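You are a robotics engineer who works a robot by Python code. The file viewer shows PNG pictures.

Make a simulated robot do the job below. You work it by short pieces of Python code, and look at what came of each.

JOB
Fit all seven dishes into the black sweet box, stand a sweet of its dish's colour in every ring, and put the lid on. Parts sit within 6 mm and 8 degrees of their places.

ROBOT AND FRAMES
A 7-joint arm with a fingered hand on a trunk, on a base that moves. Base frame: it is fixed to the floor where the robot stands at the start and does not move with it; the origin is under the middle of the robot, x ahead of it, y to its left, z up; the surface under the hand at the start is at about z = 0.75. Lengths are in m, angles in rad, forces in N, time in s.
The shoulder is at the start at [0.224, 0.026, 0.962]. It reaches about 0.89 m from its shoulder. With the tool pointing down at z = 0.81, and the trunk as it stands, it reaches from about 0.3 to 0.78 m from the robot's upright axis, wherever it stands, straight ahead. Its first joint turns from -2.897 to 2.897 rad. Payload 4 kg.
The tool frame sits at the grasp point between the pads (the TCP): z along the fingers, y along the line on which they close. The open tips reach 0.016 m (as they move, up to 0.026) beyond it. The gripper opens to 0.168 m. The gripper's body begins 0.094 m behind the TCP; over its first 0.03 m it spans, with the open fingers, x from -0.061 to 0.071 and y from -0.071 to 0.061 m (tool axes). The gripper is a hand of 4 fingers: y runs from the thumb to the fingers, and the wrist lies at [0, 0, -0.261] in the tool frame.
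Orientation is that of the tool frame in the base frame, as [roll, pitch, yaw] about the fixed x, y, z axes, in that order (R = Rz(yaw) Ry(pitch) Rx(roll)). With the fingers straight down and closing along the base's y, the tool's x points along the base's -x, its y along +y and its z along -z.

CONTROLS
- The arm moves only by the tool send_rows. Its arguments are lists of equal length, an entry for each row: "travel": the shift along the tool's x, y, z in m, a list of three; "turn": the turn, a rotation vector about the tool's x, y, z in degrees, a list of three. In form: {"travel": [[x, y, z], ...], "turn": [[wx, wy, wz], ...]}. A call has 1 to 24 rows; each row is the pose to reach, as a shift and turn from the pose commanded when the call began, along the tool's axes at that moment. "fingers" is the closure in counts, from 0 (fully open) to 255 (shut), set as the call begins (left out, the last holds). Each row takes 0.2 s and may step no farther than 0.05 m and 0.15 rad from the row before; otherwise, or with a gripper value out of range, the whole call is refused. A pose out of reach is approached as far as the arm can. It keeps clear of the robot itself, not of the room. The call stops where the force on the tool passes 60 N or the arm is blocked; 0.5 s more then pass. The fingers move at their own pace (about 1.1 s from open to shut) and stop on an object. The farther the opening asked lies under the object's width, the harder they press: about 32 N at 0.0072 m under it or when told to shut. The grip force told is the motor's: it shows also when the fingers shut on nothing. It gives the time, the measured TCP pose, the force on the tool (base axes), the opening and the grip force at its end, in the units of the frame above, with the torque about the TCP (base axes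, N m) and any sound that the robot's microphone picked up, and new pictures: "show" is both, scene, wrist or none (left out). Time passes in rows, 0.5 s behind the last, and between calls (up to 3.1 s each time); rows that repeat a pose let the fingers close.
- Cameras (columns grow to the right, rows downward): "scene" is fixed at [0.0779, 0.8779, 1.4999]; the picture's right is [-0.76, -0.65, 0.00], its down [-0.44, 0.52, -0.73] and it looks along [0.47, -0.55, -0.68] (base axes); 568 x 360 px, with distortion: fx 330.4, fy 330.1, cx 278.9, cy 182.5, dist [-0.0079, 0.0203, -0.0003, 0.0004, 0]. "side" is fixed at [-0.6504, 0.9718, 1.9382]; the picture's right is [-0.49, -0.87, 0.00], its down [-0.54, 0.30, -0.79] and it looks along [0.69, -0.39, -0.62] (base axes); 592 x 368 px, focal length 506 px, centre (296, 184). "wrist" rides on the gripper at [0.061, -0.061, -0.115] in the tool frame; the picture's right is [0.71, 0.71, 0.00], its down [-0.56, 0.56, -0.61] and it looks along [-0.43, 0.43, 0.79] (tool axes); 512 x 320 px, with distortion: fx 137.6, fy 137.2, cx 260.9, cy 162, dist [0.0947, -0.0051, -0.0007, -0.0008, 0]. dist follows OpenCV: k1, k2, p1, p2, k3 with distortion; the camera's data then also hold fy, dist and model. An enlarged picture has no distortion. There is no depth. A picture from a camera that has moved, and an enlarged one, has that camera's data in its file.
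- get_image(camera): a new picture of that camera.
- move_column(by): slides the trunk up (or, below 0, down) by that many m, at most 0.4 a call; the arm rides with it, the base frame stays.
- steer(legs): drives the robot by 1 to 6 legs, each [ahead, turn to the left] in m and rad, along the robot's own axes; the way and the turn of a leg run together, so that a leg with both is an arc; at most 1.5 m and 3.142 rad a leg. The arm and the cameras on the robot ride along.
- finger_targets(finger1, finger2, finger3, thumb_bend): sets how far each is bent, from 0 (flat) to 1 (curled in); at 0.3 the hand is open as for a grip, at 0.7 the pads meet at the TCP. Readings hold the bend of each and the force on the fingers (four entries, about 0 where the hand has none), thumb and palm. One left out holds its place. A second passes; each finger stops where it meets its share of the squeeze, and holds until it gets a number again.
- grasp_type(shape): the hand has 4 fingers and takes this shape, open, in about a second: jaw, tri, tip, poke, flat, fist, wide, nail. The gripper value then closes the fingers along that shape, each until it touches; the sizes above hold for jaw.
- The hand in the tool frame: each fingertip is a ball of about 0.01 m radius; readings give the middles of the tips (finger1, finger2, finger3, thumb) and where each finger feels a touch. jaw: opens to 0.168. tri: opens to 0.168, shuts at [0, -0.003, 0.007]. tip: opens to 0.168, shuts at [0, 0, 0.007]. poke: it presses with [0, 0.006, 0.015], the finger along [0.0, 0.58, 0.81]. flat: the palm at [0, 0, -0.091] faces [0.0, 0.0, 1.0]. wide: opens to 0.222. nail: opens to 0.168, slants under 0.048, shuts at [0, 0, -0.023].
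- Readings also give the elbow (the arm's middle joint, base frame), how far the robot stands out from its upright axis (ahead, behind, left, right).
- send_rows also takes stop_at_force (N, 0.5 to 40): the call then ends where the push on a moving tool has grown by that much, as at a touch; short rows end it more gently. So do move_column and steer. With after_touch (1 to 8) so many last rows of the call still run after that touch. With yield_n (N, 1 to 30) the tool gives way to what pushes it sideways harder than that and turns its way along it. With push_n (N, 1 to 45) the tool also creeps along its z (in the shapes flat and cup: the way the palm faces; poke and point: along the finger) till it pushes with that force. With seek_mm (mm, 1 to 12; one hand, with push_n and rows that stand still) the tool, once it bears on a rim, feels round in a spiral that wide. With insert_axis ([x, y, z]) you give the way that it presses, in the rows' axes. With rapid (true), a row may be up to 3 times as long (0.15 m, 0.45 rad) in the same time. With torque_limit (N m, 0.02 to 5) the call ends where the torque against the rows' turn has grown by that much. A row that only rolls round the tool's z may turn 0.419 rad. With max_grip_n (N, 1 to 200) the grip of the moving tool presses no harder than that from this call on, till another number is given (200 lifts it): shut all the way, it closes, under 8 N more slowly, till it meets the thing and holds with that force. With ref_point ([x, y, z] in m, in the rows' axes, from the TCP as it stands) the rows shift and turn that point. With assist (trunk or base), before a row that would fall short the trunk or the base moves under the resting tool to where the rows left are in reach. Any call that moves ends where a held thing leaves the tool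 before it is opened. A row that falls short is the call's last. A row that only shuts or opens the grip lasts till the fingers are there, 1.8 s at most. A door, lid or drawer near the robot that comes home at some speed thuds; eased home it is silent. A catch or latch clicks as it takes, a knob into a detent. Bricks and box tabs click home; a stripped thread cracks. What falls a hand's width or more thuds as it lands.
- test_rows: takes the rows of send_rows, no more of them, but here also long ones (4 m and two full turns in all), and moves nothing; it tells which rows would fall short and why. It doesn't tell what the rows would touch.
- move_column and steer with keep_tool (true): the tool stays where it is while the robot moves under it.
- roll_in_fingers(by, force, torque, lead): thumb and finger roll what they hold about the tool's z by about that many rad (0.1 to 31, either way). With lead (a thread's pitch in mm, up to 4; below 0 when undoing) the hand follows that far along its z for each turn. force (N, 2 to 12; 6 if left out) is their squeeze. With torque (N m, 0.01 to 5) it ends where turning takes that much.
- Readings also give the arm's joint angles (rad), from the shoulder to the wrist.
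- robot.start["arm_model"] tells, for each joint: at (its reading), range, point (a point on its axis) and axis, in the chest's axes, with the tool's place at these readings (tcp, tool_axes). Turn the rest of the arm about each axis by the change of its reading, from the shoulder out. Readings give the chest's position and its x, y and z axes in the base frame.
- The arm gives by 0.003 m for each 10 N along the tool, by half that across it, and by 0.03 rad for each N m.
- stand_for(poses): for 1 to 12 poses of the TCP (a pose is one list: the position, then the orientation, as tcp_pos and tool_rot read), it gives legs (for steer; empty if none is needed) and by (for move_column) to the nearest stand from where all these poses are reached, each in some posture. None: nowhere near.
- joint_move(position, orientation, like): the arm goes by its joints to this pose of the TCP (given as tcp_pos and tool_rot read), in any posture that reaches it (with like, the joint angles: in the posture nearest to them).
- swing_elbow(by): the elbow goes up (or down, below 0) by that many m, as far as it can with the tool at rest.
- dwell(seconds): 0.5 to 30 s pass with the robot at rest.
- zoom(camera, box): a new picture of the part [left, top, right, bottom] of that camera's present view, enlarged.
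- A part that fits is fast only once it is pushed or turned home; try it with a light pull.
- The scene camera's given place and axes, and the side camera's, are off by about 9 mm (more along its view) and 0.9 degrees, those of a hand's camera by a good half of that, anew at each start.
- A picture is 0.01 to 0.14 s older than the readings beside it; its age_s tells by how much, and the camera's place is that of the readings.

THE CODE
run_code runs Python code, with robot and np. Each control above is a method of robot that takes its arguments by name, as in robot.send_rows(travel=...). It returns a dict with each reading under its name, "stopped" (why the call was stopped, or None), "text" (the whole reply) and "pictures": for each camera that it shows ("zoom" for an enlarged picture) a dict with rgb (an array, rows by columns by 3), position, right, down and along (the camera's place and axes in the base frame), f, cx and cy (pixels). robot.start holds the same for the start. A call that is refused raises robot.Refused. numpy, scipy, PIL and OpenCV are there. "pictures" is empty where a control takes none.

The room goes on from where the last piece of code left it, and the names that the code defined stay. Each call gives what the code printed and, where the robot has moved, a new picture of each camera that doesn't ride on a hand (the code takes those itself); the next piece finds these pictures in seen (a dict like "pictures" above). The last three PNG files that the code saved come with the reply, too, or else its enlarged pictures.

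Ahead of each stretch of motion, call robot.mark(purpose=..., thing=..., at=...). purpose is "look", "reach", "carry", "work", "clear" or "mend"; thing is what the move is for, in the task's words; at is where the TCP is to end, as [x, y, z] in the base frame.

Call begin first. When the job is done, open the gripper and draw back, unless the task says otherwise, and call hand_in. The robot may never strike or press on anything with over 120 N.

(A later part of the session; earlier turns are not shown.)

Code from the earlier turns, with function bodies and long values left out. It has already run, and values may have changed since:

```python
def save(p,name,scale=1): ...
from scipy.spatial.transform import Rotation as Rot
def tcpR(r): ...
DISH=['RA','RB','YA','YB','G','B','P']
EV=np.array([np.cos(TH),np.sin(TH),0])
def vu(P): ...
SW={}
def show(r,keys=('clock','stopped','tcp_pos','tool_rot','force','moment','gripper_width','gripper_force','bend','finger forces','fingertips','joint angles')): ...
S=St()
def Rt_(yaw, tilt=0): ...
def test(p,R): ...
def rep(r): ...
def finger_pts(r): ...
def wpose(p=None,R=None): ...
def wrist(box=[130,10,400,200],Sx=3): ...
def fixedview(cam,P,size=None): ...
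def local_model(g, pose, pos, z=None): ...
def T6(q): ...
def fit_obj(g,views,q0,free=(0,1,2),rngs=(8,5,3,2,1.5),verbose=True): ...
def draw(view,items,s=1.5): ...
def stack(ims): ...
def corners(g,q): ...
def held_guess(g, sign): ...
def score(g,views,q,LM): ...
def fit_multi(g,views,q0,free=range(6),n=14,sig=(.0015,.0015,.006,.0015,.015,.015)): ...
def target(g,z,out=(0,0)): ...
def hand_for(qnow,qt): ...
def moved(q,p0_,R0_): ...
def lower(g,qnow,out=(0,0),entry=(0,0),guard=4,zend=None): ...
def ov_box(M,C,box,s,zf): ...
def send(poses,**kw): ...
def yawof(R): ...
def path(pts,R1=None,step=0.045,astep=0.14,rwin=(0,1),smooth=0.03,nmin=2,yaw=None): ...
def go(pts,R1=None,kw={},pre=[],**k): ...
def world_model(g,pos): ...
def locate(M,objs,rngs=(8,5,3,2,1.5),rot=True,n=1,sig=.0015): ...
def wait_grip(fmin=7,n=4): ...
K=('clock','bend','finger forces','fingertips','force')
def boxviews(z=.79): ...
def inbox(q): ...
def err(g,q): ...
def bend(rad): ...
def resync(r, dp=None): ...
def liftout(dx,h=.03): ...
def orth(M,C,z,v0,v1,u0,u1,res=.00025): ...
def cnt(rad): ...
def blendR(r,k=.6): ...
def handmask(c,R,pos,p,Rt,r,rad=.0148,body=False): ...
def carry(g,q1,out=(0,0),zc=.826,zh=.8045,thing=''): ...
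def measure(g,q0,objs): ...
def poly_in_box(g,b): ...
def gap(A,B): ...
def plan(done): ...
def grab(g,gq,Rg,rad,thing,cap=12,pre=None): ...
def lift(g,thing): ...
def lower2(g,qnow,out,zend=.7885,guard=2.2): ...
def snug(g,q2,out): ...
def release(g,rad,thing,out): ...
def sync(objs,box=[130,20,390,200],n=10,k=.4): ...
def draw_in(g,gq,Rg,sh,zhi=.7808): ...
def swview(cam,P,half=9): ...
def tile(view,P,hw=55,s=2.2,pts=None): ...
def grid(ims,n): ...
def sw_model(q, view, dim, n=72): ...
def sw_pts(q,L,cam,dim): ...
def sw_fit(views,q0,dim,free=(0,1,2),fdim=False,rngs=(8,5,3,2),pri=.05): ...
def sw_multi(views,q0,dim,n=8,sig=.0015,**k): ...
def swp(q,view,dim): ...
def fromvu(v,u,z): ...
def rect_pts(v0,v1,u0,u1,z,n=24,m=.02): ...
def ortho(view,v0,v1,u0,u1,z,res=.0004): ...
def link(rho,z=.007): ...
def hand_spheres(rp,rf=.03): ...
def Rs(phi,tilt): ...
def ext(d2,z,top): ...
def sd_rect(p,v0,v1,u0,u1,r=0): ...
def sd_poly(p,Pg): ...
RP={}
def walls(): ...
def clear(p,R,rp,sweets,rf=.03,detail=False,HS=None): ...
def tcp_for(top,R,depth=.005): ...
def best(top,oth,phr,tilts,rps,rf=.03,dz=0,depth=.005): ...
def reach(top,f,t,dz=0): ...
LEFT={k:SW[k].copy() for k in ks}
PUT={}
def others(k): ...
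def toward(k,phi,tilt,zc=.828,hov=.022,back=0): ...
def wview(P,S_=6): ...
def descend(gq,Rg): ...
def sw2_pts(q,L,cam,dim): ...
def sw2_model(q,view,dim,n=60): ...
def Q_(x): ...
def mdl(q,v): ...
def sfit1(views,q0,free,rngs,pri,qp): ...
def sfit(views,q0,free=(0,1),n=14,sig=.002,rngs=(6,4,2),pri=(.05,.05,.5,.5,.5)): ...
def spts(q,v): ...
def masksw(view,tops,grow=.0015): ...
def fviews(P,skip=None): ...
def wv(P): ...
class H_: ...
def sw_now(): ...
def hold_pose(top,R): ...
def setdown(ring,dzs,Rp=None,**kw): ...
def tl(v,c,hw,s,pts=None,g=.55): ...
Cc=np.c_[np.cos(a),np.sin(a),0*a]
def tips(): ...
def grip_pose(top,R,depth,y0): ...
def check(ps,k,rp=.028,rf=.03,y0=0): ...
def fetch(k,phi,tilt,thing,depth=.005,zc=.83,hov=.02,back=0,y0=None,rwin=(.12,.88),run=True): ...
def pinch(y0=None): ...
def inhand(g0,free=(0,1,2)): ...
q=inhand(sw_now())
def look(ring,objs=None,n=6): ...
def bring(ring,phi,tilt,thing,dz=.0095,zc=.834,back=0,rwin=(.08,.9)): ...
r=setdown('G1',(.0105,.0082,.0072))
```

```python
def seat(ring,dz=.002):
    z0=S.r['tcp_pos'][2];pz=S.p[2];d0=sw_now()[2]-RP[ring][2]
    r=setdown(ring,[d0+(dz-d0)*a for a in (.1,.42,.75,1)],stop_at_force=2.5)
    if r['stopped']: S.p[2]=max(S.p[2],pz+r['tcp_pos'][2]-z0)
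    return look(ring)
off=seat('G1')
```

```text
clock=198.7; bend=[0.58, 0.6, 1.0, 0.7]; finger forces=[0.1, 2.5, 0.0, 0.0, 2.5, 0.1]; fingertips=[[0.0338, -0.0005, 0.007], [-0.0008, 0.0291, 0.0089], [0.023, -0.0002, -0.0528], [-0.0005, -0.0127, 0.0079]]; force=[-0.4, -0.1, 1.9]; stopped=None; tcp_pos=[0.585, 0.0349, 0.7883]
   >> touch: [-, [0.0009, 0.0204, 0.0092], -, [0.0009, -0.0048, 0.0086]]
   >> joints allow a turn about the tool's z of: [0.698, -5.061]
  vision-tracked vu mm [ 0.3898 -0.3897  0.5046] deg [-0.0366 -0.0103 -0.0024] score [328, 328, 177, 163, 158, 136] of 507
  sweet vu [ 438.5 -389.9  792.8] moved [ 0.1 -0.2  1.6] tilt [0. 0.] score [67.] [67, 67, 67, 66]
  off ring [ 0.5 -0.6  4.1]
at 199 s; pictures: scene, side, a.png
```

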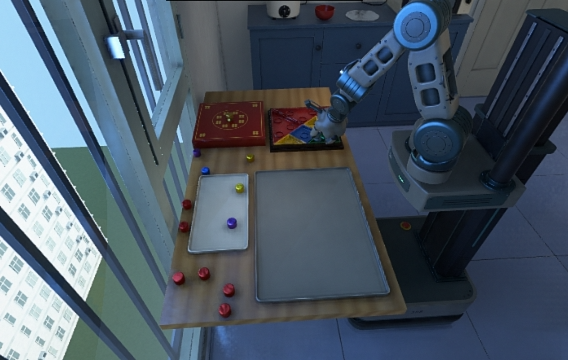

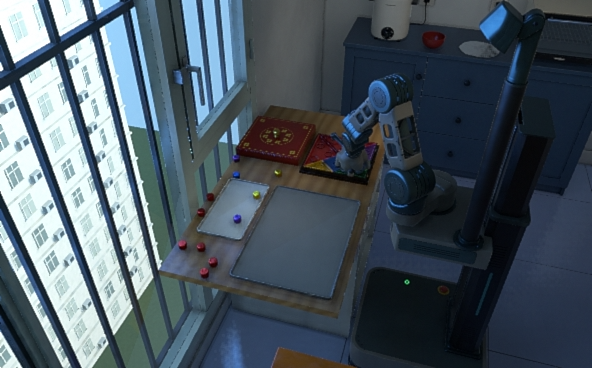

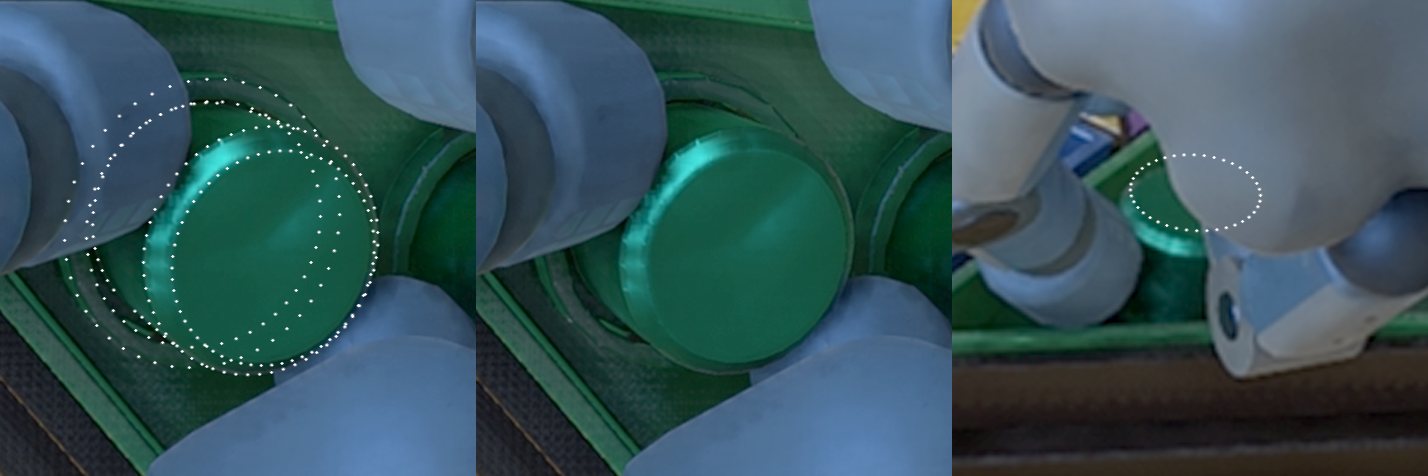

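```python
def letgo(ring,thing,half=.0255,**k):
    robot.mark(purpose='clear',thing=thing,at=(S.p+[0,0,.03]).tolist())
    rp,yy=tips();r=robot.finger_targets(finger2=bend(half+yy-.0008),thumb_bend=bend(half-yy-.0008),**k);S.r=r;show(r,K)
    W=wv(RP[ring]);q=sfit([W],RP[ring]+[0,0,.002],free=(0,1,2),n=14,sig=.0012,rngs=(4,3,2),pri=(.05,.05,.15,1,1));V=fviews(RP[ring]);c=RP[ring]-[0,0,.008]
    print('  off ring',(vu(q[:3]-RP[ring])*1000).round(1));PUT[ring]=np.r_[q[:2],.7895]
    save(np.hstack([tl(W,c,140,1.7,pts=spts(q,W),g=.62),tl(W,c,140,1.7,g=.62),tl(V[0],c,70,3.4,pts=Cc*.0115+PUT[ring],g=.62)]),'a.png')
letgo('G1','green sweet')
```

```text
clock=199.9; bend=[0.58, 0.59, 1.0, 0.66]; finger forces=[0.0, 0.1, 0.1, 0.1, 0.0, 0.1]; fingertips=[[0.0338, -0.0005, 0.007], [0.0005, 0.0329, 0.007], [0.023, -0.0002, -0.0528], [-0.0006, -0.0181, 0.0074]]; force=[-0.6, -0.3, 0.0]
   >> mean force: [0.15, 0.39, 0.74]
  sweet vu [ 438.6 -389.8  793.9] moved [ 0.6 -0.4  3.2] tilt [0. 0.] score [78.] [77, 70, 70, 68]
  off ring [ 0.6 -0.4  5.2]
at 200 s; pictures: scene, side, a.png
```

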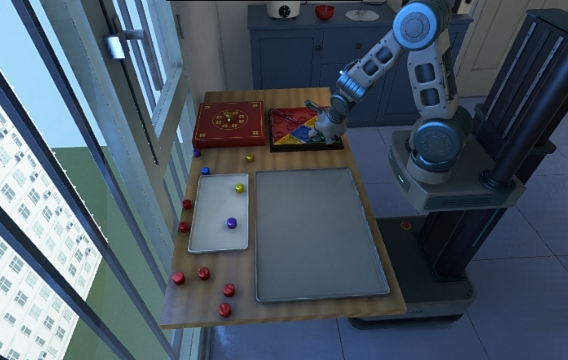

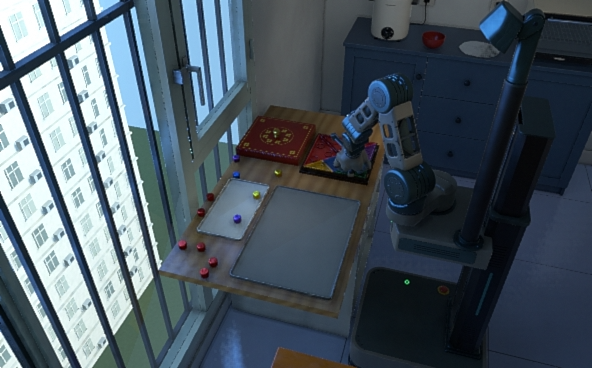

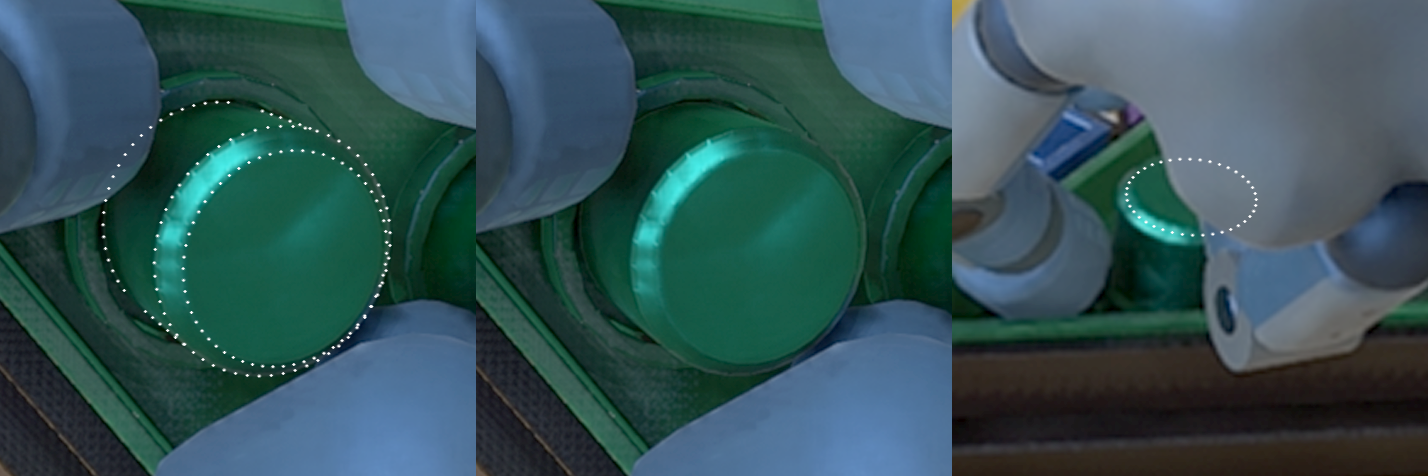

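```python
DIM2=(.01385,.0216,.00305,.01177)
fetch('y1',-88,30,'yellow sweet',depth=.0048,y0=-.002)
```

```text
least clearance 8.2 mm table 1 row 0 of 1
  least clearance 22.6 mm G1 1 row 0 of 10
clock=202.5; bend=[0.58, 0.59, 1.0, 0.66]; finger forces=[0.1, 0.1, 0.0, 0.0, 0.1, 0.0]; fingertips=[[0.0338, -0.0005, 0.007], [0.0005, 0.0325, 0.0072], [0.023, -0.0002, -0.0528], [-0.0006, -0.0181, 0.0074]]; force=[0.0, 0.2, 0.4]; stopped=None
   >> joints allow a turn about the tool's z of: [1.396, -5.76]
  reading-tracked mm [-3.3 -2.3 -3.4] [-0.22  0.18 -0.12]
  sweet vu [ 708.8 -314.8  774.3] moved [0.7 0.5 0. ] tilt [0. 0.] score [50.] [37, 37, 36, 28]
  sweet vu [ 438.  -390.1  791.5] moved [-0.6 -0.3  2. ] tilt [0. 0.] score [63. 47.] [105, 100, 98, 94]
  last sweet off its ring [-0.  -0.7  2.8]
at 203 s; pictures: scene, side, a.png
```

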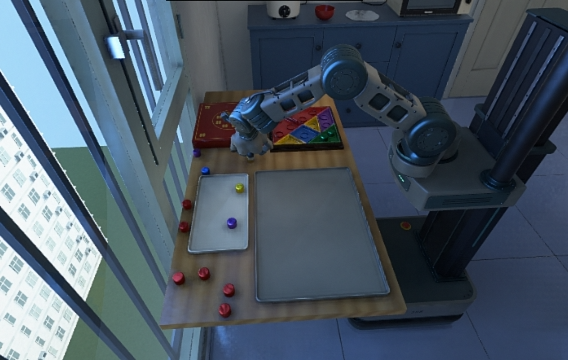

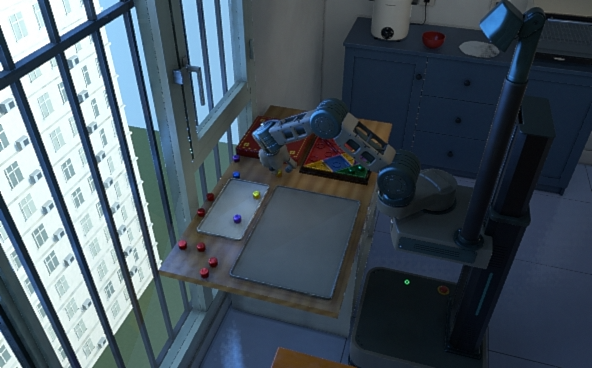

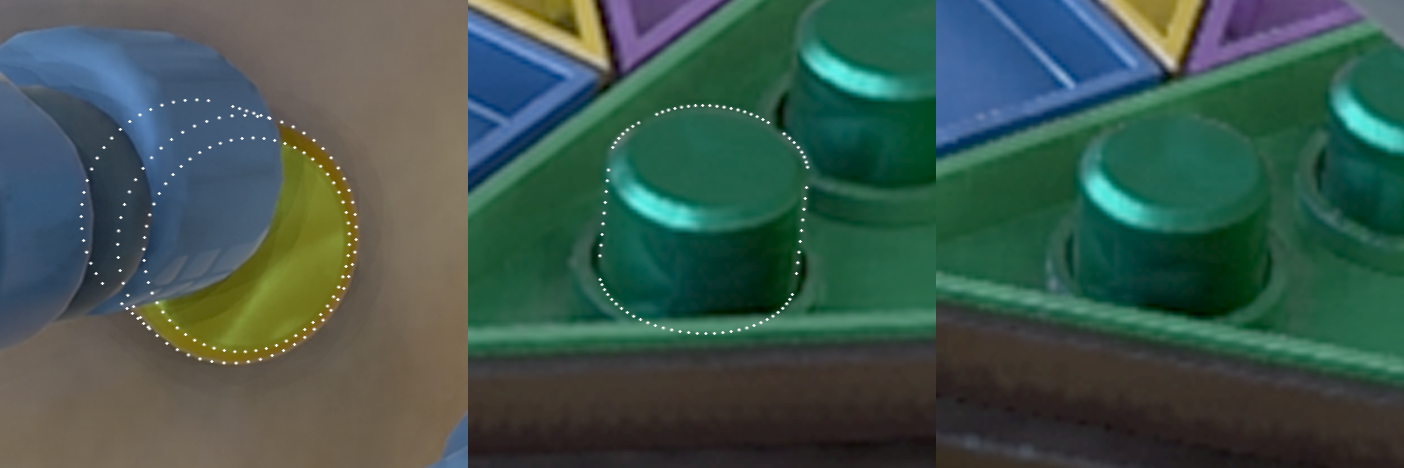

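```python
def preopen(half=.0275,y0=-.002,**k):
    r=robot.finger_targets(finger2=bend(half+y0-.001),thumb_bend=bend(half-y0-.0005),**k);S.r=r;show(r,('clock','fingertips'))
    k=H_.k;W=wv(SW[k]);q=sfit([W],SW[k],free=(0,1,2),n=20,sig=.002,pri=(.05,.05,.5,1,1));S.p-=(q[:3]-SW[k])*[1,1,.7]
    H_.im=tl(W,SW[k]-[0,0,.008],130,1.8,pts=spts(q,W),g=.65);save(H_.im,'a.png')
def pinch(y0=-.002):
    k=H_.k
    gq=grip_pose(SW[k],H_.Rg,H_.depth,y0);r=descend(gq,H_.Rg);show(r,K)
    if r['stopped'] or np.linalg.norm(r['force'])>4 or max(r['finger forces'])>.45: print('touched something');return False
    r=robot.finger_targets(finger2=bend(.015+y0),thumb_bend=bend(.0135-y0));S.r=r
    for i in range(2):
        if min(r['finger forces'][1],r['finger forces'][4])>1.8: break
        show(r,('clock','finger forces','fingertips'));r=send([(S.p,S.R)]*2)
    show(r,K+('tcp_pos',))
    rp,yy=tips();g0=SW[k]+S.R@[0,yy-y0,0]
    W=wv(g0);q=sfit([W],g0,free=(0,1,2),n=20,sig=.002,pri=(.05,.05,.5,1,1));q[2]=g0[2]+.7*(q[2]-g0[2]);q=sfit([W],q,n=5,sig=.0007);H_.t=S.R.T@(q[:3]-S.p);print('  in hand',(H_.t*1000).round(1))
    S.p[2]-=q[2]-g0[2]
    V=fviews(g0);c=g0-[0,0,.008]
    save(np.hstack([tl(W,c,130,1.8,pts=spts(q,W),g=.65)]+[tl(v,c,78,3,pts=Cc*.0114+np.r_[q[:2],g0[2]],g=.6) for v in V]),'a.png')
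    return min(r['finger forces'][1],r['finger forces'][4])>1.7
preopen()
ok=pinch();print(ok)
```

```text
clock=203.8; fingertips=[[0.0338, -0.0005, 0.007], [0.0004, 0.0273, 0.0061], [0.023, -0.0002, -0.0528], [0.0001, -0.0297, 0.0066]]
   >> mean force: [0.03, 0.13, 0.0]
  sweet vu [ 707.1 -315.5  771.5] moved [-1.  -0.2 -2.8] tilt [0. 0.] score [85.] [85, 76, 75, 75]
clock=205.1; bend=[0.58, 0.63, 1.0, 0.6]; finger forces=[0.0, 0.0, 0.0, 0.0, 0.0, 0.0]; fingertips=[[0.0338, -0.0005, 0.007], [-0.0003, 0.0248, 0.0064], [0.023, -0.0002, -0.0528], [0.0002, -0.0311, 0.0065]]; force=[0.9, -0.1, -0.4]
   >> joints allow a turn about the tool's z of: [1.222, -5.934]
clock=206.4; bend=[0.58, 0.64, 1.0, 0.66]; finger forces=[0.0, 2.2, 0.0, 0.0, 2.4, 0.0]; fingertips=[[0.0338, -0.0005, 0.007], [0.0001, 0.0217, 0.0072], [0.023, -0.0002, -0.0528], [0.0004, -0.0193, 0.009]]; force=[-0.2, -0.8, 1.4]; tcp_pos=[0.7221, 0.2652, 0.7727]
   >> mean force: [0.04, 0.08, 0.11]
   >> touch: [-, [0.0002, 0.0141, 0.007], -, [-0.0001, -0.0114, 0.0086]]
  sweet vu [ 704.2 -315.1  774.3] moved [-0.7  0.3  0. ] tilt [0. 0.] score [60.] [60, 60, 60, 60]
  sweet vu [ 704.2 -315.1  774.3] moved [-0.  0.  0.] tilt [0. 0.] score [60.] [60, 60, 60, 25]
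  in hand [2.1 1.9 2.7]
True
at 206 s; pictures: scene, side, a.png
```

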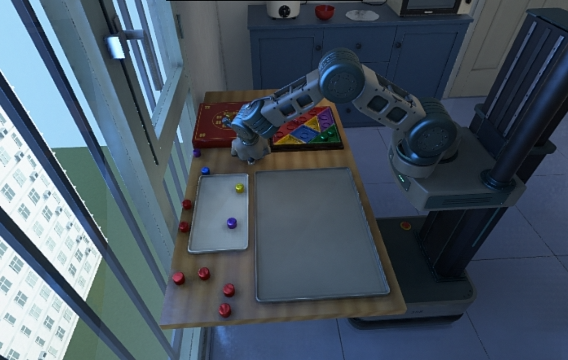

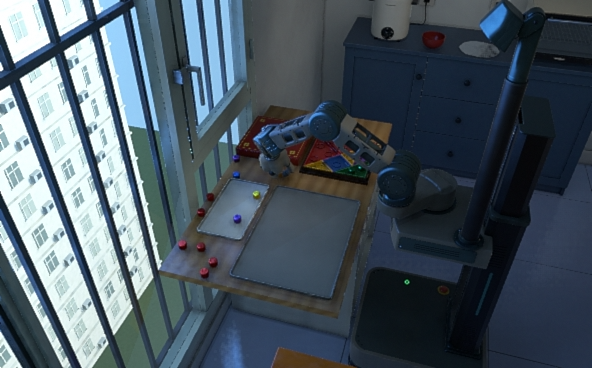

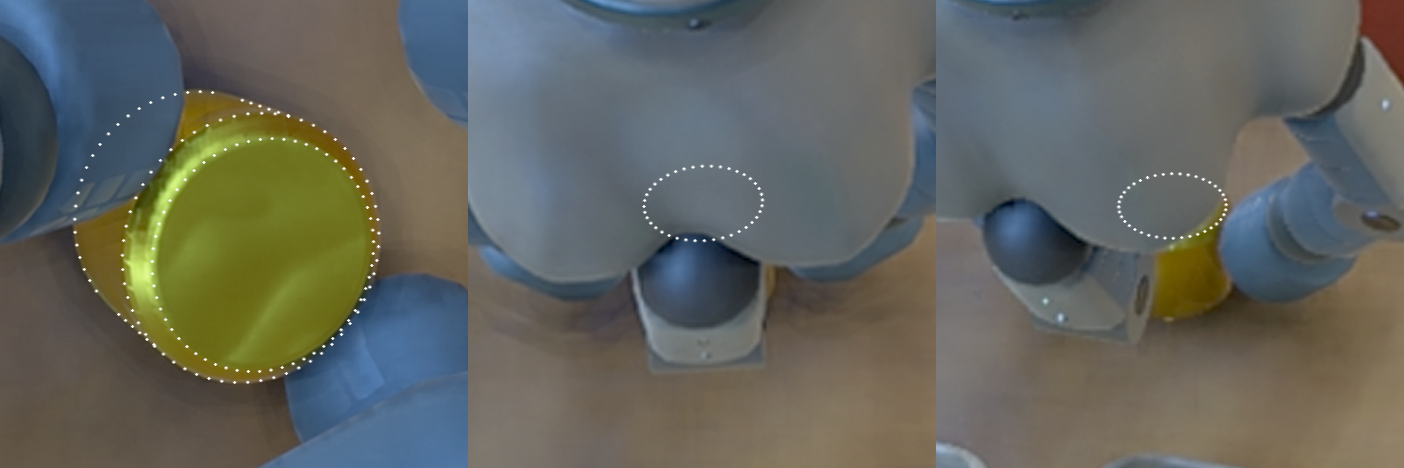

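```python
off=bring('YB0',-90.5,30,'yellow sweet')
```

```text
least clearance -2.0 mm walls 3 row 0 of 1
  least clearance 4.1 mm walls 3 row 7 of 8
clock=208.5; bend=[0.58, 0.61, 1.0, 0.67]; finger forces=[0.0, 6.4, 0.0, 0.1, 4.7, 0.1]; fingertips=[[0.0338, -0.0005, 0.007], [0.0001, 0.0264, 0.0096], [0.023, -0.0002, -0.0528], [0.0006, -0.0143, 0.0057]]; force=[0.2, 1.3, 1.7]; stopped=None
   >> touch: [-, [-0.0011, 0.0217, 0.0102], -, [-0.0004, -0.0071, 0.0077]]
   >> joints allow a turn about the tool's z of: [0.524, -5.76]
  reading-tracked mm [-2.4 -1.  -1.7] [ 0.06 -0.18  0.12]
  vision-tracked vu mm [-1.9198  0.1429 -1.2848] deg [-0.0112 -0.2963  0.0248] score [223, 223, 138, 119, 98, 70] of 339
  sweet vu [ 559.7 -390.1  792.5] moved [-3.6  0.  -4.5] tilt [0. 0.] score [22.] [22, 22, 20, 20]
  off ring [-5.5  0.2  3.8]
at 208 s; pictures: scene, side, a.png
```

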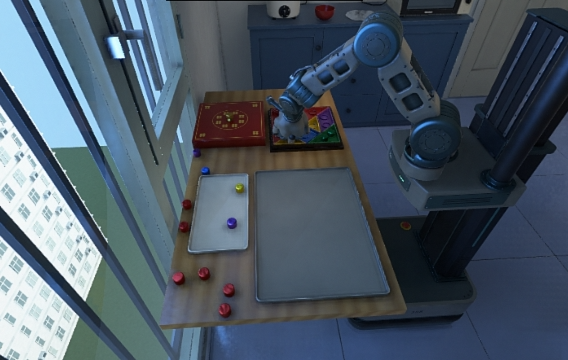

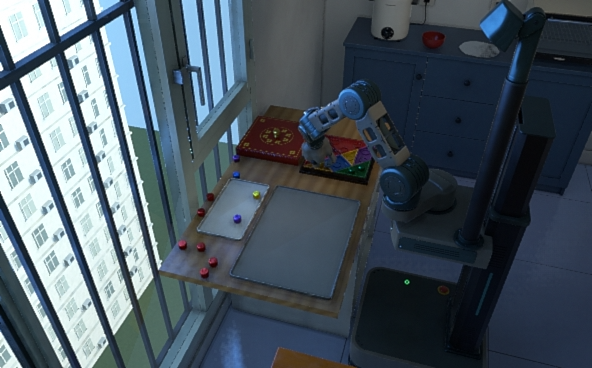

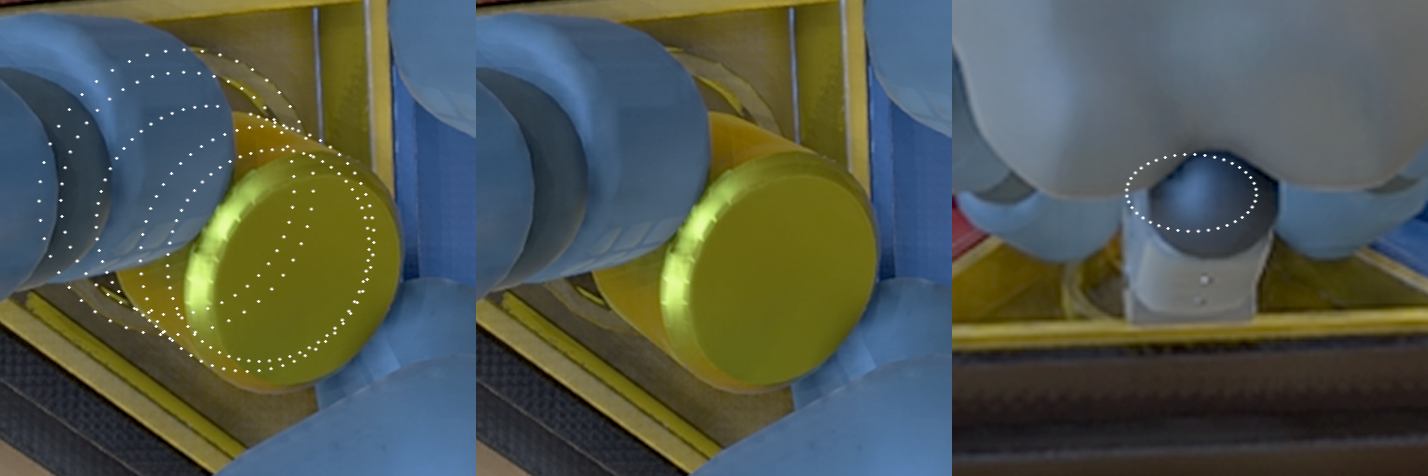

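```python
g0=S.p+S.R@np.array([.0021,.007,.0027])
W=wv(g0);res=[]
for ty in (0,5,10):
    tv=np.radians(ty)*np.cross([0,0,1],S.R[:,1]);
    q=sfit([W],np.r_[g0,tv[:2]],free=(0,1,2,3,4),n=14,sig=.0015,rngs=(6,4,2),pri=(.05,.05,1,.1,.1));res.append(q)
c=g0-[0,0,.008]
save(np.hstack([tl(W,c,125,1.9,pts=spts(q,W),g=.62) for q in res]),'a.png');print(vu(g0)*1000)
```

```text
sweet vu [ 556.5 -390.4  797.7] moved [-1.7 -0.3  0.9] tilt [ 1.  -9.2] score [63.] [62, 60, 58, 33]
  sweet vu [ 556.5 -390.4  797.8] moved [-1.6 -0.3  1. ] tilt [ 1.  -9.1] score [63.] [62, 62, 57, 36]
  sweet vu [ 556.3 -390.4  796.9] moved [-1.9 -0.3  0.1] tilt [  1.  -10.2] score [62.] [62, 62, 62, 57]
[ 558.163  -390.0754  796.8259]
at 208 s; pictures: a.png
```

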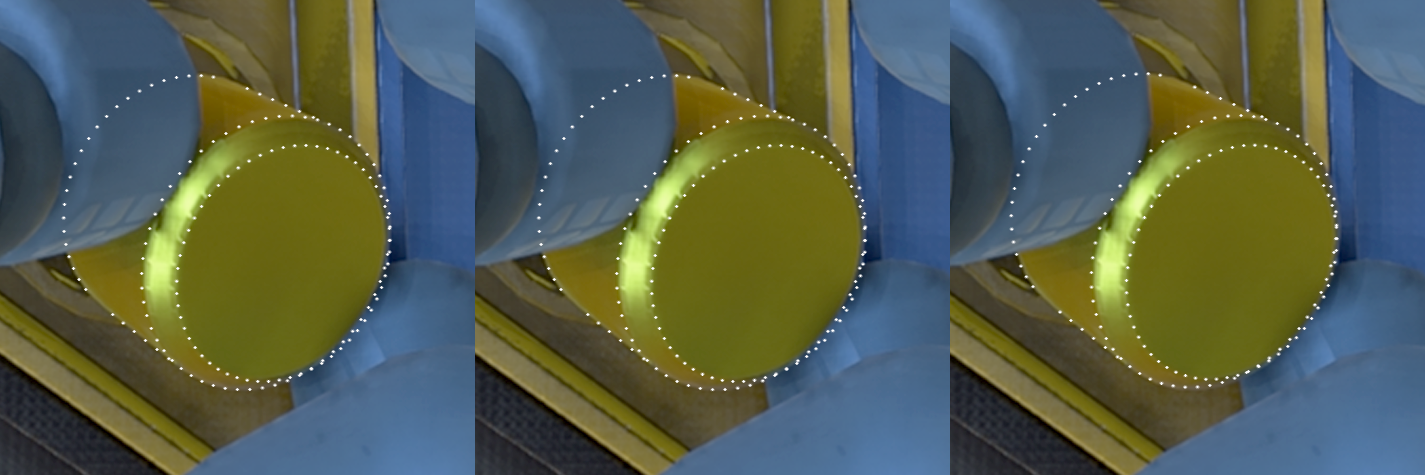

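```python
q=np.mean(res,0);H_.t=S.R.T@(q[:3]-S.p);H_.n=S.R.T@Rot.from_rotvec([q[3],q[4],0]).apply([0,0,1])
def upright(k=1.):
    n=S.R@H_.n;return Rot.from_rotvec(k*np.cross(n,[0,0,1])).as_matrix()@S.R
def q_now():
    n=S.R@H_.n;return np.r_[sw_now(),np.cross([0,0,1],n)[:2]]
def look(ring,objs=None,n=6,tp=.35):
    objs=objs or DISH+['X']
    M=wrist([130,20,390,215],Sx=4);masksw((M,*wpose()),[sw_now()]+list(PUT.values()),.003)
    p,Rt,R,pos=locate(M,objs,n=n,sig=.002);S.p,S.R=p,Rt;H_.W4=(M,R,pos)
    rp,yy=tips();q0=q_now();q0[:3]+=S.R[:,1]*(yy-H_.yy)*1.2;H_.yy=yy
    W=wv(q0[:3]);q=sfit([W],q0,free=(0,1,2,3,4),n=16,sig=.0015,rngs=(6,4,2),pri=(.05,.05,1.5,tp,tp))
    top=q[:3];H_.t=S.R.T@(top-S.p);nn=Rot.from_rotvec([q[3],q[4],0]).apply([0,0,1]);H_.n=S.R.T@nn
    off=top-nn*.02+[0,0,.02]-RP[ring];print('  foot off ring',(vu(off)*1000).round(1))
    a=np.linspace(0,2*np.pi,48,endpoint=False);rg=np.vstack([np.c_[np.cos(a),np.sin(a),0*a]*r_+np.r_[RP[ring][:2],.7738] for r_ in (.0146,.01716)])
    V=fviews(top);c=top-[0,0,.01]
    save(np.hstack([tl(W,c,140,1.7,pts=np.vstack([spts(q,W),rg]),g=.62),tl(W,c,140,1.7,g=.62),tl(V[0],c,70,3.4,pts=Cc*.0115+top,g=.62)]),'a.png')
    return off
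def foot_pose(P,R): return P-[0,0,.02]-R@(H_.t-H_.n*.02)
def setdown(ring,dzs,k=0,**kw):
    # the foot of the sweet goes over the ring's middle; k: the share of its lean that the hand takes out
    rv=Rot.from_matrix(upright(k)@S.R.T).as_rotvec();f0=sw_now()-S.R@H_.n*.02+[0,0,.02]-RP[ring];f0[2]=0;ps=[];n=len(dzs)
    for i,dz in enumerate(dzs):
        a=min(1,(i+1)/max(1,n-1)) if (k or np.linalg.norm(f0)>.002) else 1
        R=Rot.from_rotvec(rv*a).as_matrix()@S.R;ps.append((foot_pose(RP[ring]+f0*(1-a)+[0,0,dz],R),R))
    r=send(ps,**kw);show(r,K+('stopped','tcp_pos'));return r
H_.yy=tips()[1]
r=setdown('YB0',(.009,.0088,.0082,.0076),k=.85)
off=look('YB0')
```

```text
clock=209.8; bend=[0.58, 0.62, 1.0, 0.67]; finger forces=[0.0, 3.2, 0.0, 0.1, 3.1, 0.0]; fingertips=[[0.0338, -0.0005, 0.007], [0.0002, 0.0254, 0.0097], [0.023, -0.0002, -0.0528], [0.0004, -0.0165, 0.0065]]; force=[0.3, -0.4, -0.3]; stopped=None; tcp_pos=[0.6798, 0.1207, 0.7947]
   >> touch: [-, [-0.0001, 0.0176, 0.0083], -, [-0.0007, -0.009, 0.0083]]
   >> joints allow a turn about the tool's z of: [0.698, -5.76]
  vision-tracked vu mm [ 0.6366  0.0911 -0.7344] deg [-0.1984  0.1764 -0.0047] score [234, 234, 139, 115, 84, 72] of 351
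  sweet vu [ 567.6 -390.3  795.5] moved [ 0.4 -0.1  0.1] tilt [-0.4  1.7] score [63.] [62, 62, 62, 62]
  foot off ring [ 1.8 -0.2  6.8]
at 210 s; pictures: scene, side, a.png
```

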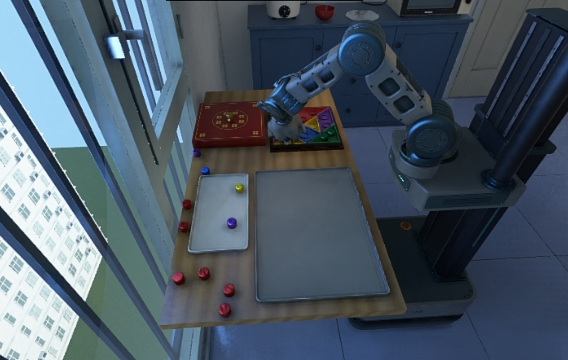

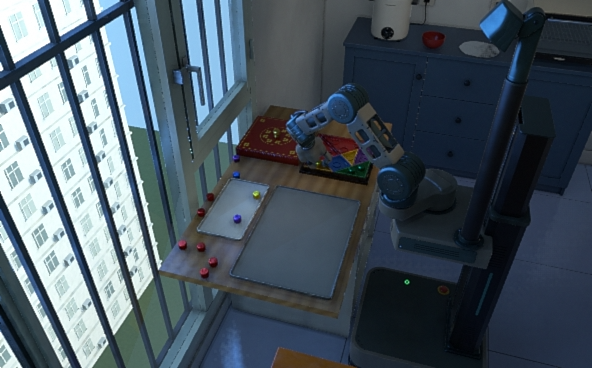

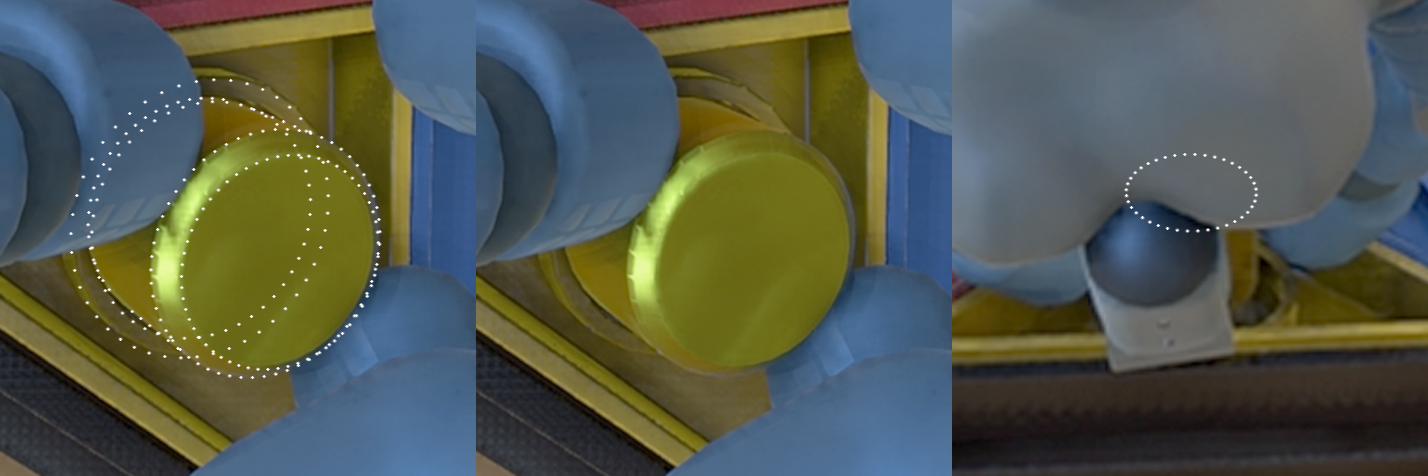

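```python
def seat(ring,dz=.002,k=.7):
    z0=S.r['tcp_pos'][2];pz=S.p[2];d0=sw_now()[2]-RP[ring][2];R=upright(k)
    ps=[(foot_pose(RP[ring]+[0,0,d0+(dz-d0)*a],R),R) for a in (.03,.15,.45,.78,1)]
    r=send(ps,stop_at_force=2.5);show(r,K+('stopped','tcp_pos'))
    if r['stopped']: S.p[2]=max(S.p[2],pz+r['tcp_pos'][2]-z0)
    return look(ring)
off=seat('YB0',.003)
```

```text
clock=210.9; bend=[0.58, 0.62, 1.0, 0.66]; finger forces=[0.1, 4.1, 0.0, 0.0, 3.9, 0.0]; fingertips=[[0.0338, -0.0005, 0.007], [0.0004, 0.0257, 0.0091], [0.023, -0.0002, -0.0528], [-0.0007, -0.0157, 0.0064]]; force=[-0.2, 0.2, 0.8]; stopped=None; tcp_pos=[0.6767, 0.1199, 0.7909]
   >> touch: [-, [0.0002, 0.0178, 0.008], -, [0.0004, -0.0077, 0.0069]]
   >> joints allow a turn about the tool's z of: [0.698, -5.76]
  vision-tracked vu mm [-0.2324  0.4721  0.408 ] deg [0.1698 0.1281 0.0075] score [223, 223, 135, 86, 76, 66] of 334
  sweet vu [ 564.2 -389.6  792.5] moved [-0.3  0.2  0.3] tilt [ 0.3 -0.8] score [65.] [65, 65, 64, 64]
  foot off ring [-0.8  0.8  3.8]
at 211 s; pictures: scene, side, a.png
```

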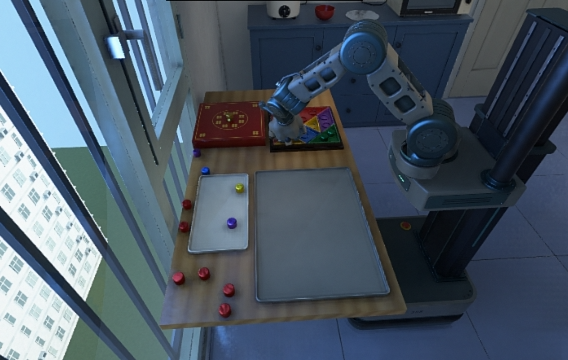

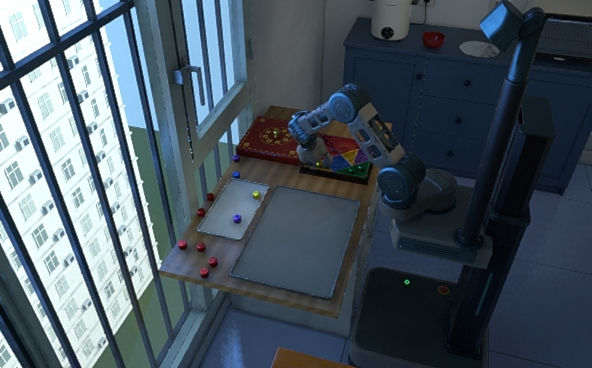

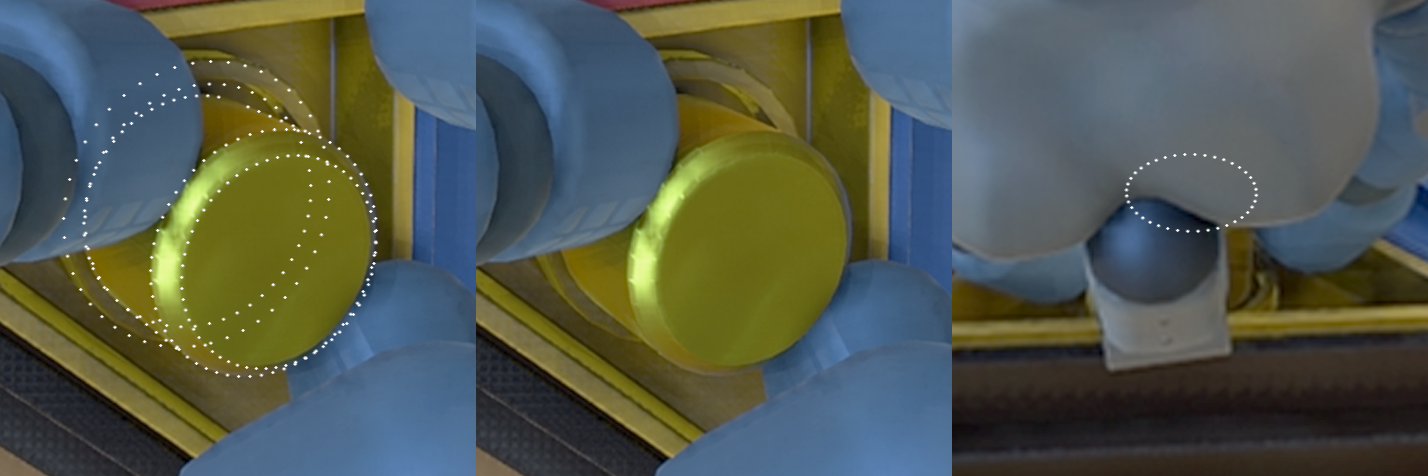

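```python
r=setdown('YB0',(.0036,.0023),stop_at_force=2.5)
off=look('YB0')
```

```text
clock=211.9; bend=[0.58, 0.62, 1.0, 0.68]; finger forces=[0.1, 4.0, 0.0, 0.0, 7.2, 0.0]; fingertips=[[0.0338, -0.0005, 0.007], [0.0004, 0.0257, 0.0091], [0.023, -0.0002, -0.0528], [-0.0001, -0.0158, 0.0072]]; force=[-2.4, 0.2, 2.6]; stopped=stopped in row 2: the force on the tool changed by as much as was asked; the commanded pose now lies on the row's line, as far along as the tool got; tcp_pos=[0.6768, 0.1203, 0.7911]
   >> touch: [-, [0.0001, 0.0183, 0.0081], -, [0.0029, -0.0138, 0.0118]]
   >> joints allow a turn about the tool's z of: [0.698, -5.76]
   >> stopped in row 2: the force on the tool changed by as much as was asked; the commanded pose now lies on the row's line, as far along as the tool got
  vision-tracked vu mm [-0.6268  0.7123  1.1643] deg [-0.0341  0.0036  0.03  ] score [219, 219, 219, 100, 76, 53] of 327
  sweet vu [ 564.3 -390.   791.5] moved [-0.1 -0.4 -0.6] tilt [0.2 1.4] score [67.] [67, 66, 66, 66]
  foot off ring [-1.4  0.3  2.8]
at 212 s; pictures: scene, side, a.png
```

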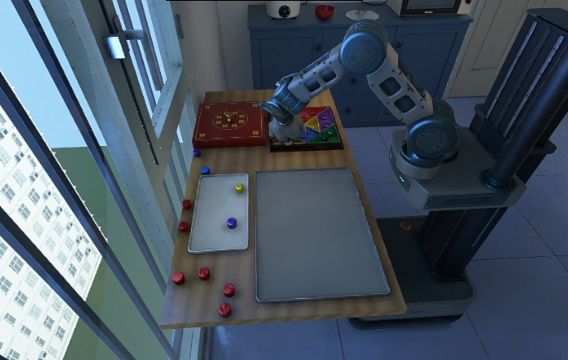

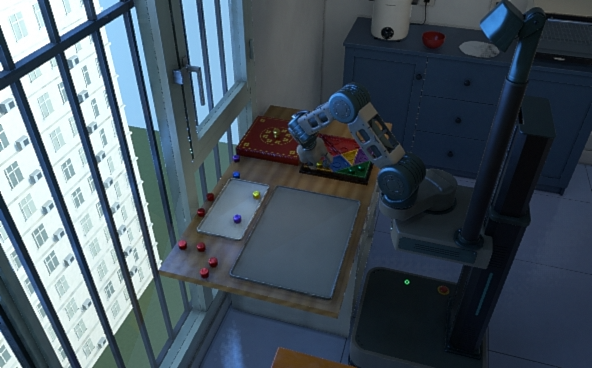

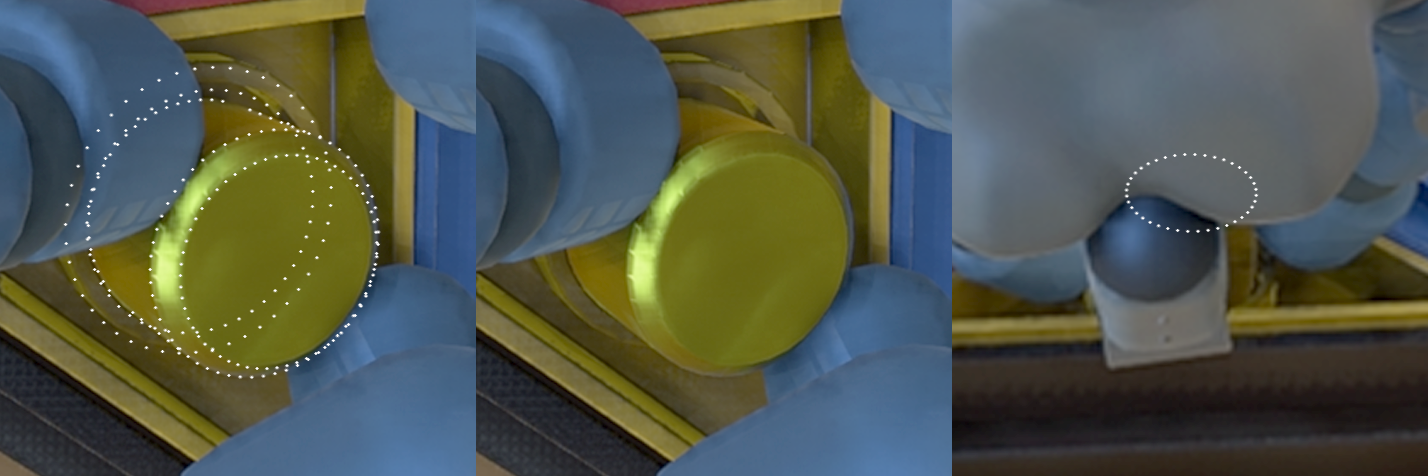

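```python
def letgo(ring,thing,d2=.0045,dt=.0045,**k):
    robot.mark(purpose='clear',thing=thing,at=(S.p+[0,0,.03]).tolist())
    t=np.array(S.r['fingertips']);r=robot.finger_targets(finger2=bend(t[1,1]+d2-.0008),thumb_bend=bend(-t[3,1]+dt-.0008),**k);S.r=r;show(r,K)
    W=wv(RP[ring]);q=sfit([W],RP[ring]+[0,0,.001],free=(0,1,2,3,4),n=14,sig=.0012,rngs=(5,3,2),pri=(.05,.05,.15,.3,.3));V=fviews(RP[ring]);c=RP[ring]-[0,0,.008]
    print('  off ring',(vu(q[:3]-RP[ring])*1000).round(1));PUT[ring]=np.r_[q[:2],.7895]
    save(np.hstack([tl(W,c,140,1.7,pts=spts(q,W),g=.62),tl(W,c,140,1.7,g=.62),tl(V[0],c,70,3.4,pts=Cc*.0115+PUT[ring],g=.62)]),'a.png')
letgo('YB0','yellow sweet',d2=.005,dt=.002)
```

```text
clock=213.2; bend=[0.58, 0.61, 1.0, 0.65]; finger forces=[0.1, 0.0, 0.0, 0.0, 3.1, 0.0]; fingertips=[[0.0338, -0.0005, 0.007], [-0.0006, 0.0266, 0.0091], [0.023, -0.0002, -0.0528], [0.0005, -0.0181, 0.0066]]; force=[-1.6, -0.8, 2.4]
   >> mean force: [-2.28, -0.26, 2.3]
   >> touch: [-, -, -, [0.0054, -0.0199, 0.0156]]
  sweet vu [ 564. -391.  789.] moved [-1.2 -0.7 -0.7] tilt [0.1 1.8] score [76.] [76, 76, 76, 75]
  off ring [-1.2 -0.7  0.3]
at 214 s; pictures: scene, side, a.png
```

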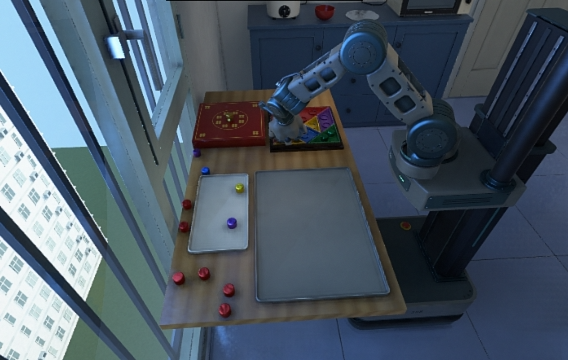

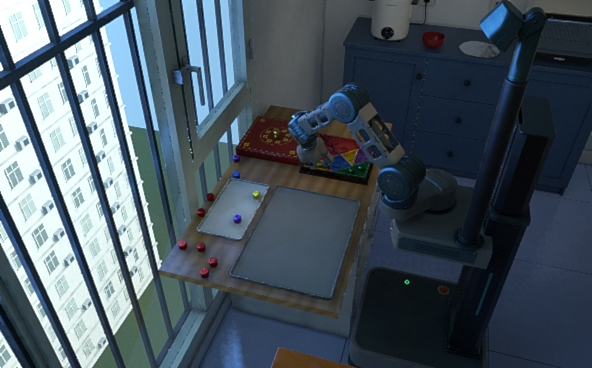

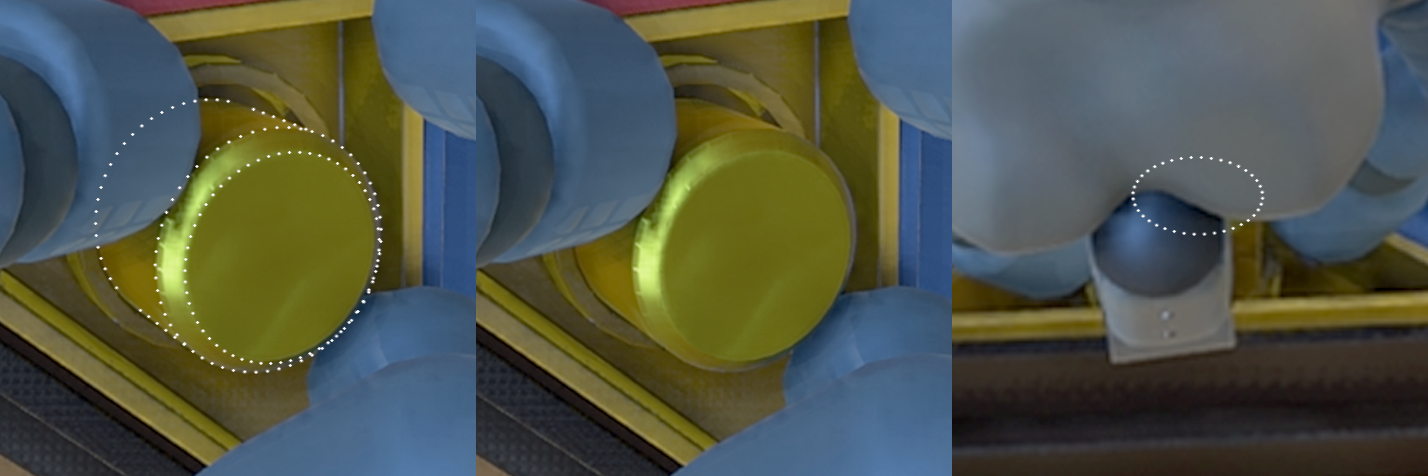

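```python
def fetch(k,phi,tilt,thing,depth=.005,zc=.83,hov=.02,back=0,y0=-.002,rwin=(.12,.88),run=True,half=.0275):
    rp,yy=tips()
    Rg=Rs(phi,tilt);gq=grip_pose(SW[k],Rg,depth,y0);bk=-back*np.r_[EV[:2],0]
    pts=[np.r_[S.p[:2],zc+.006],np.r_[gq[:2],zc]+bk,gq+[0,0,hov]+.3*bk];kw=dict(smooth=.025,rwin=rwin)
    check([(gq,Rg)],k,half,H_.rf,y0)
    ps=path(pts,Rg,**kw);c=check(ps[1:],k,rp,H_.rf,yy);H_.gq,H_.Rg,H_.k,H_.y0,H_.depth=gq,Rg,k,y0,depth
    if c<-.001 or not run: print('not run');return
    robot.mark(purpose='reach',thing=thing,at=gq.tolist())
    r=go(pts,Rg,**kw);show(r,K+('stopped',));print('  reading-tracked mm',((np.array(r['tcp_pos'])-S.p)*1000).round(1),np.degrees(Rot.from_matrix(tcpR(r)@S.R.T).as_rotvec()).round(2))
    if r['stopped']: return
    blendR(r,.6);preopen(half,y0)
    ims=[H_.im]
    if PUT:
        rk=list(PUT)[-1];V=fviews(RP[rk]);ims+=[tl(v,RP[rk]-[0,0,.01],52,4.5,pts=Cc*.0115+PUT[rk],g=.6) for v in V]
    save(np.hstack(ims),'b.png');return True
def pinch(y0=-.002):
    k=H_.k
    gq=grip_pose(SW[k],H_.Rg,H_.depth,y0);r=descend(gq,H_.Rg);show(r,K)
    if r['stopped'] or np.linalg.norm(r['force'])>4 or max(r['finger forces'])>.45: print('touched something');return False
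    return close(y0)
def close(y0=-.002):
    k=H_.k;r=robot.finger_targets(finger2=bend(.015+y0),thumb_bend=bend(.0165-y0));S.r=r
    for i in range(2):
        if min(r['finger forces'][1],r['finger forces'][4])>1.8: break
        show(r,('clock','finger forces','fingertips'));r=send([(S.p,S.R)]*2)
    show(r,K+('tcp_pos',))
    rp,yy=tips();g0=SW[k]+S.R@[0,yy-y0,0];H_.yy=yy
    W=wv(g0);q=sfit([W],g0,free=(0,1,2,3,4),n=20,sig=.002,pri=(.05,.05,.7,.5,.5));H_.t=S.R.T@(q[:3]-S.p);print('  in hand',(H_.t*1000).round(1))
    H_.n=S.R.T@Rot.from_rotvec([q[3],q[4],0]).apply([0,0,1]);S.p[2]-=q[2]-g0[2]
    V=fviews(g0);c=g0-[0,0,.008]
    save(np.hstack([tl(W,c,130,1.8,pts=spts(q,W),g=.65)]+[tl(v,c,78,3,pts=Cc*.0114+np.r_[q[:2],g0[2]],g=.6) for v in V]),'a.png')
    return min(r['finger forces'][1],r['finger forces'][4])>1.5
ok=fetch('y2',0,30,'yellow sweet',depth=.0048)
```

```text
least clearance 11.3 mm stray 1 row 0 of 1
  least clearance 24.8 mm stray 1 row 14 of 15
clock=217.2; bend=[0.58, 0.6, 1.0, 0.66]; finger forces=[0.1, 0.0, 0.0, 0.0, 0.1, 0.0]; fingertips=[[0.0338, -0.0005, 0.007], [0.0001, 0.03, 0.0073], [0.023, -0.0002, -0.0528], [0.0, -0.018, 0.0065]]; force=[-0.5, 0.1, 0.3]; stopped=None
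   >> joints allow a turn about the tool's z of: [1.571, -4.363]
  reading-tracked mm [-0.5  0.1 -1.3] [-0.04  0.   -0.26]
clock=218.3; fingertips=[[0.0338, -0.0005, 0.007], [-0.0015, 0.025, 0.0064], [0.023, -0.0002, -0.0528], [0.0009, -0.0297, 0.0057]]
   >> mean force: [-0.06, -0.09, 0.07]
  sweet vu [ 738.3 -164.4  775.8] moved [-3.  -2.3 -2.7] tilt [0. 0.] score [90.] [90, 62, 61, 39]
at 218 s; pictures: scene, side, a.png, b.png
```

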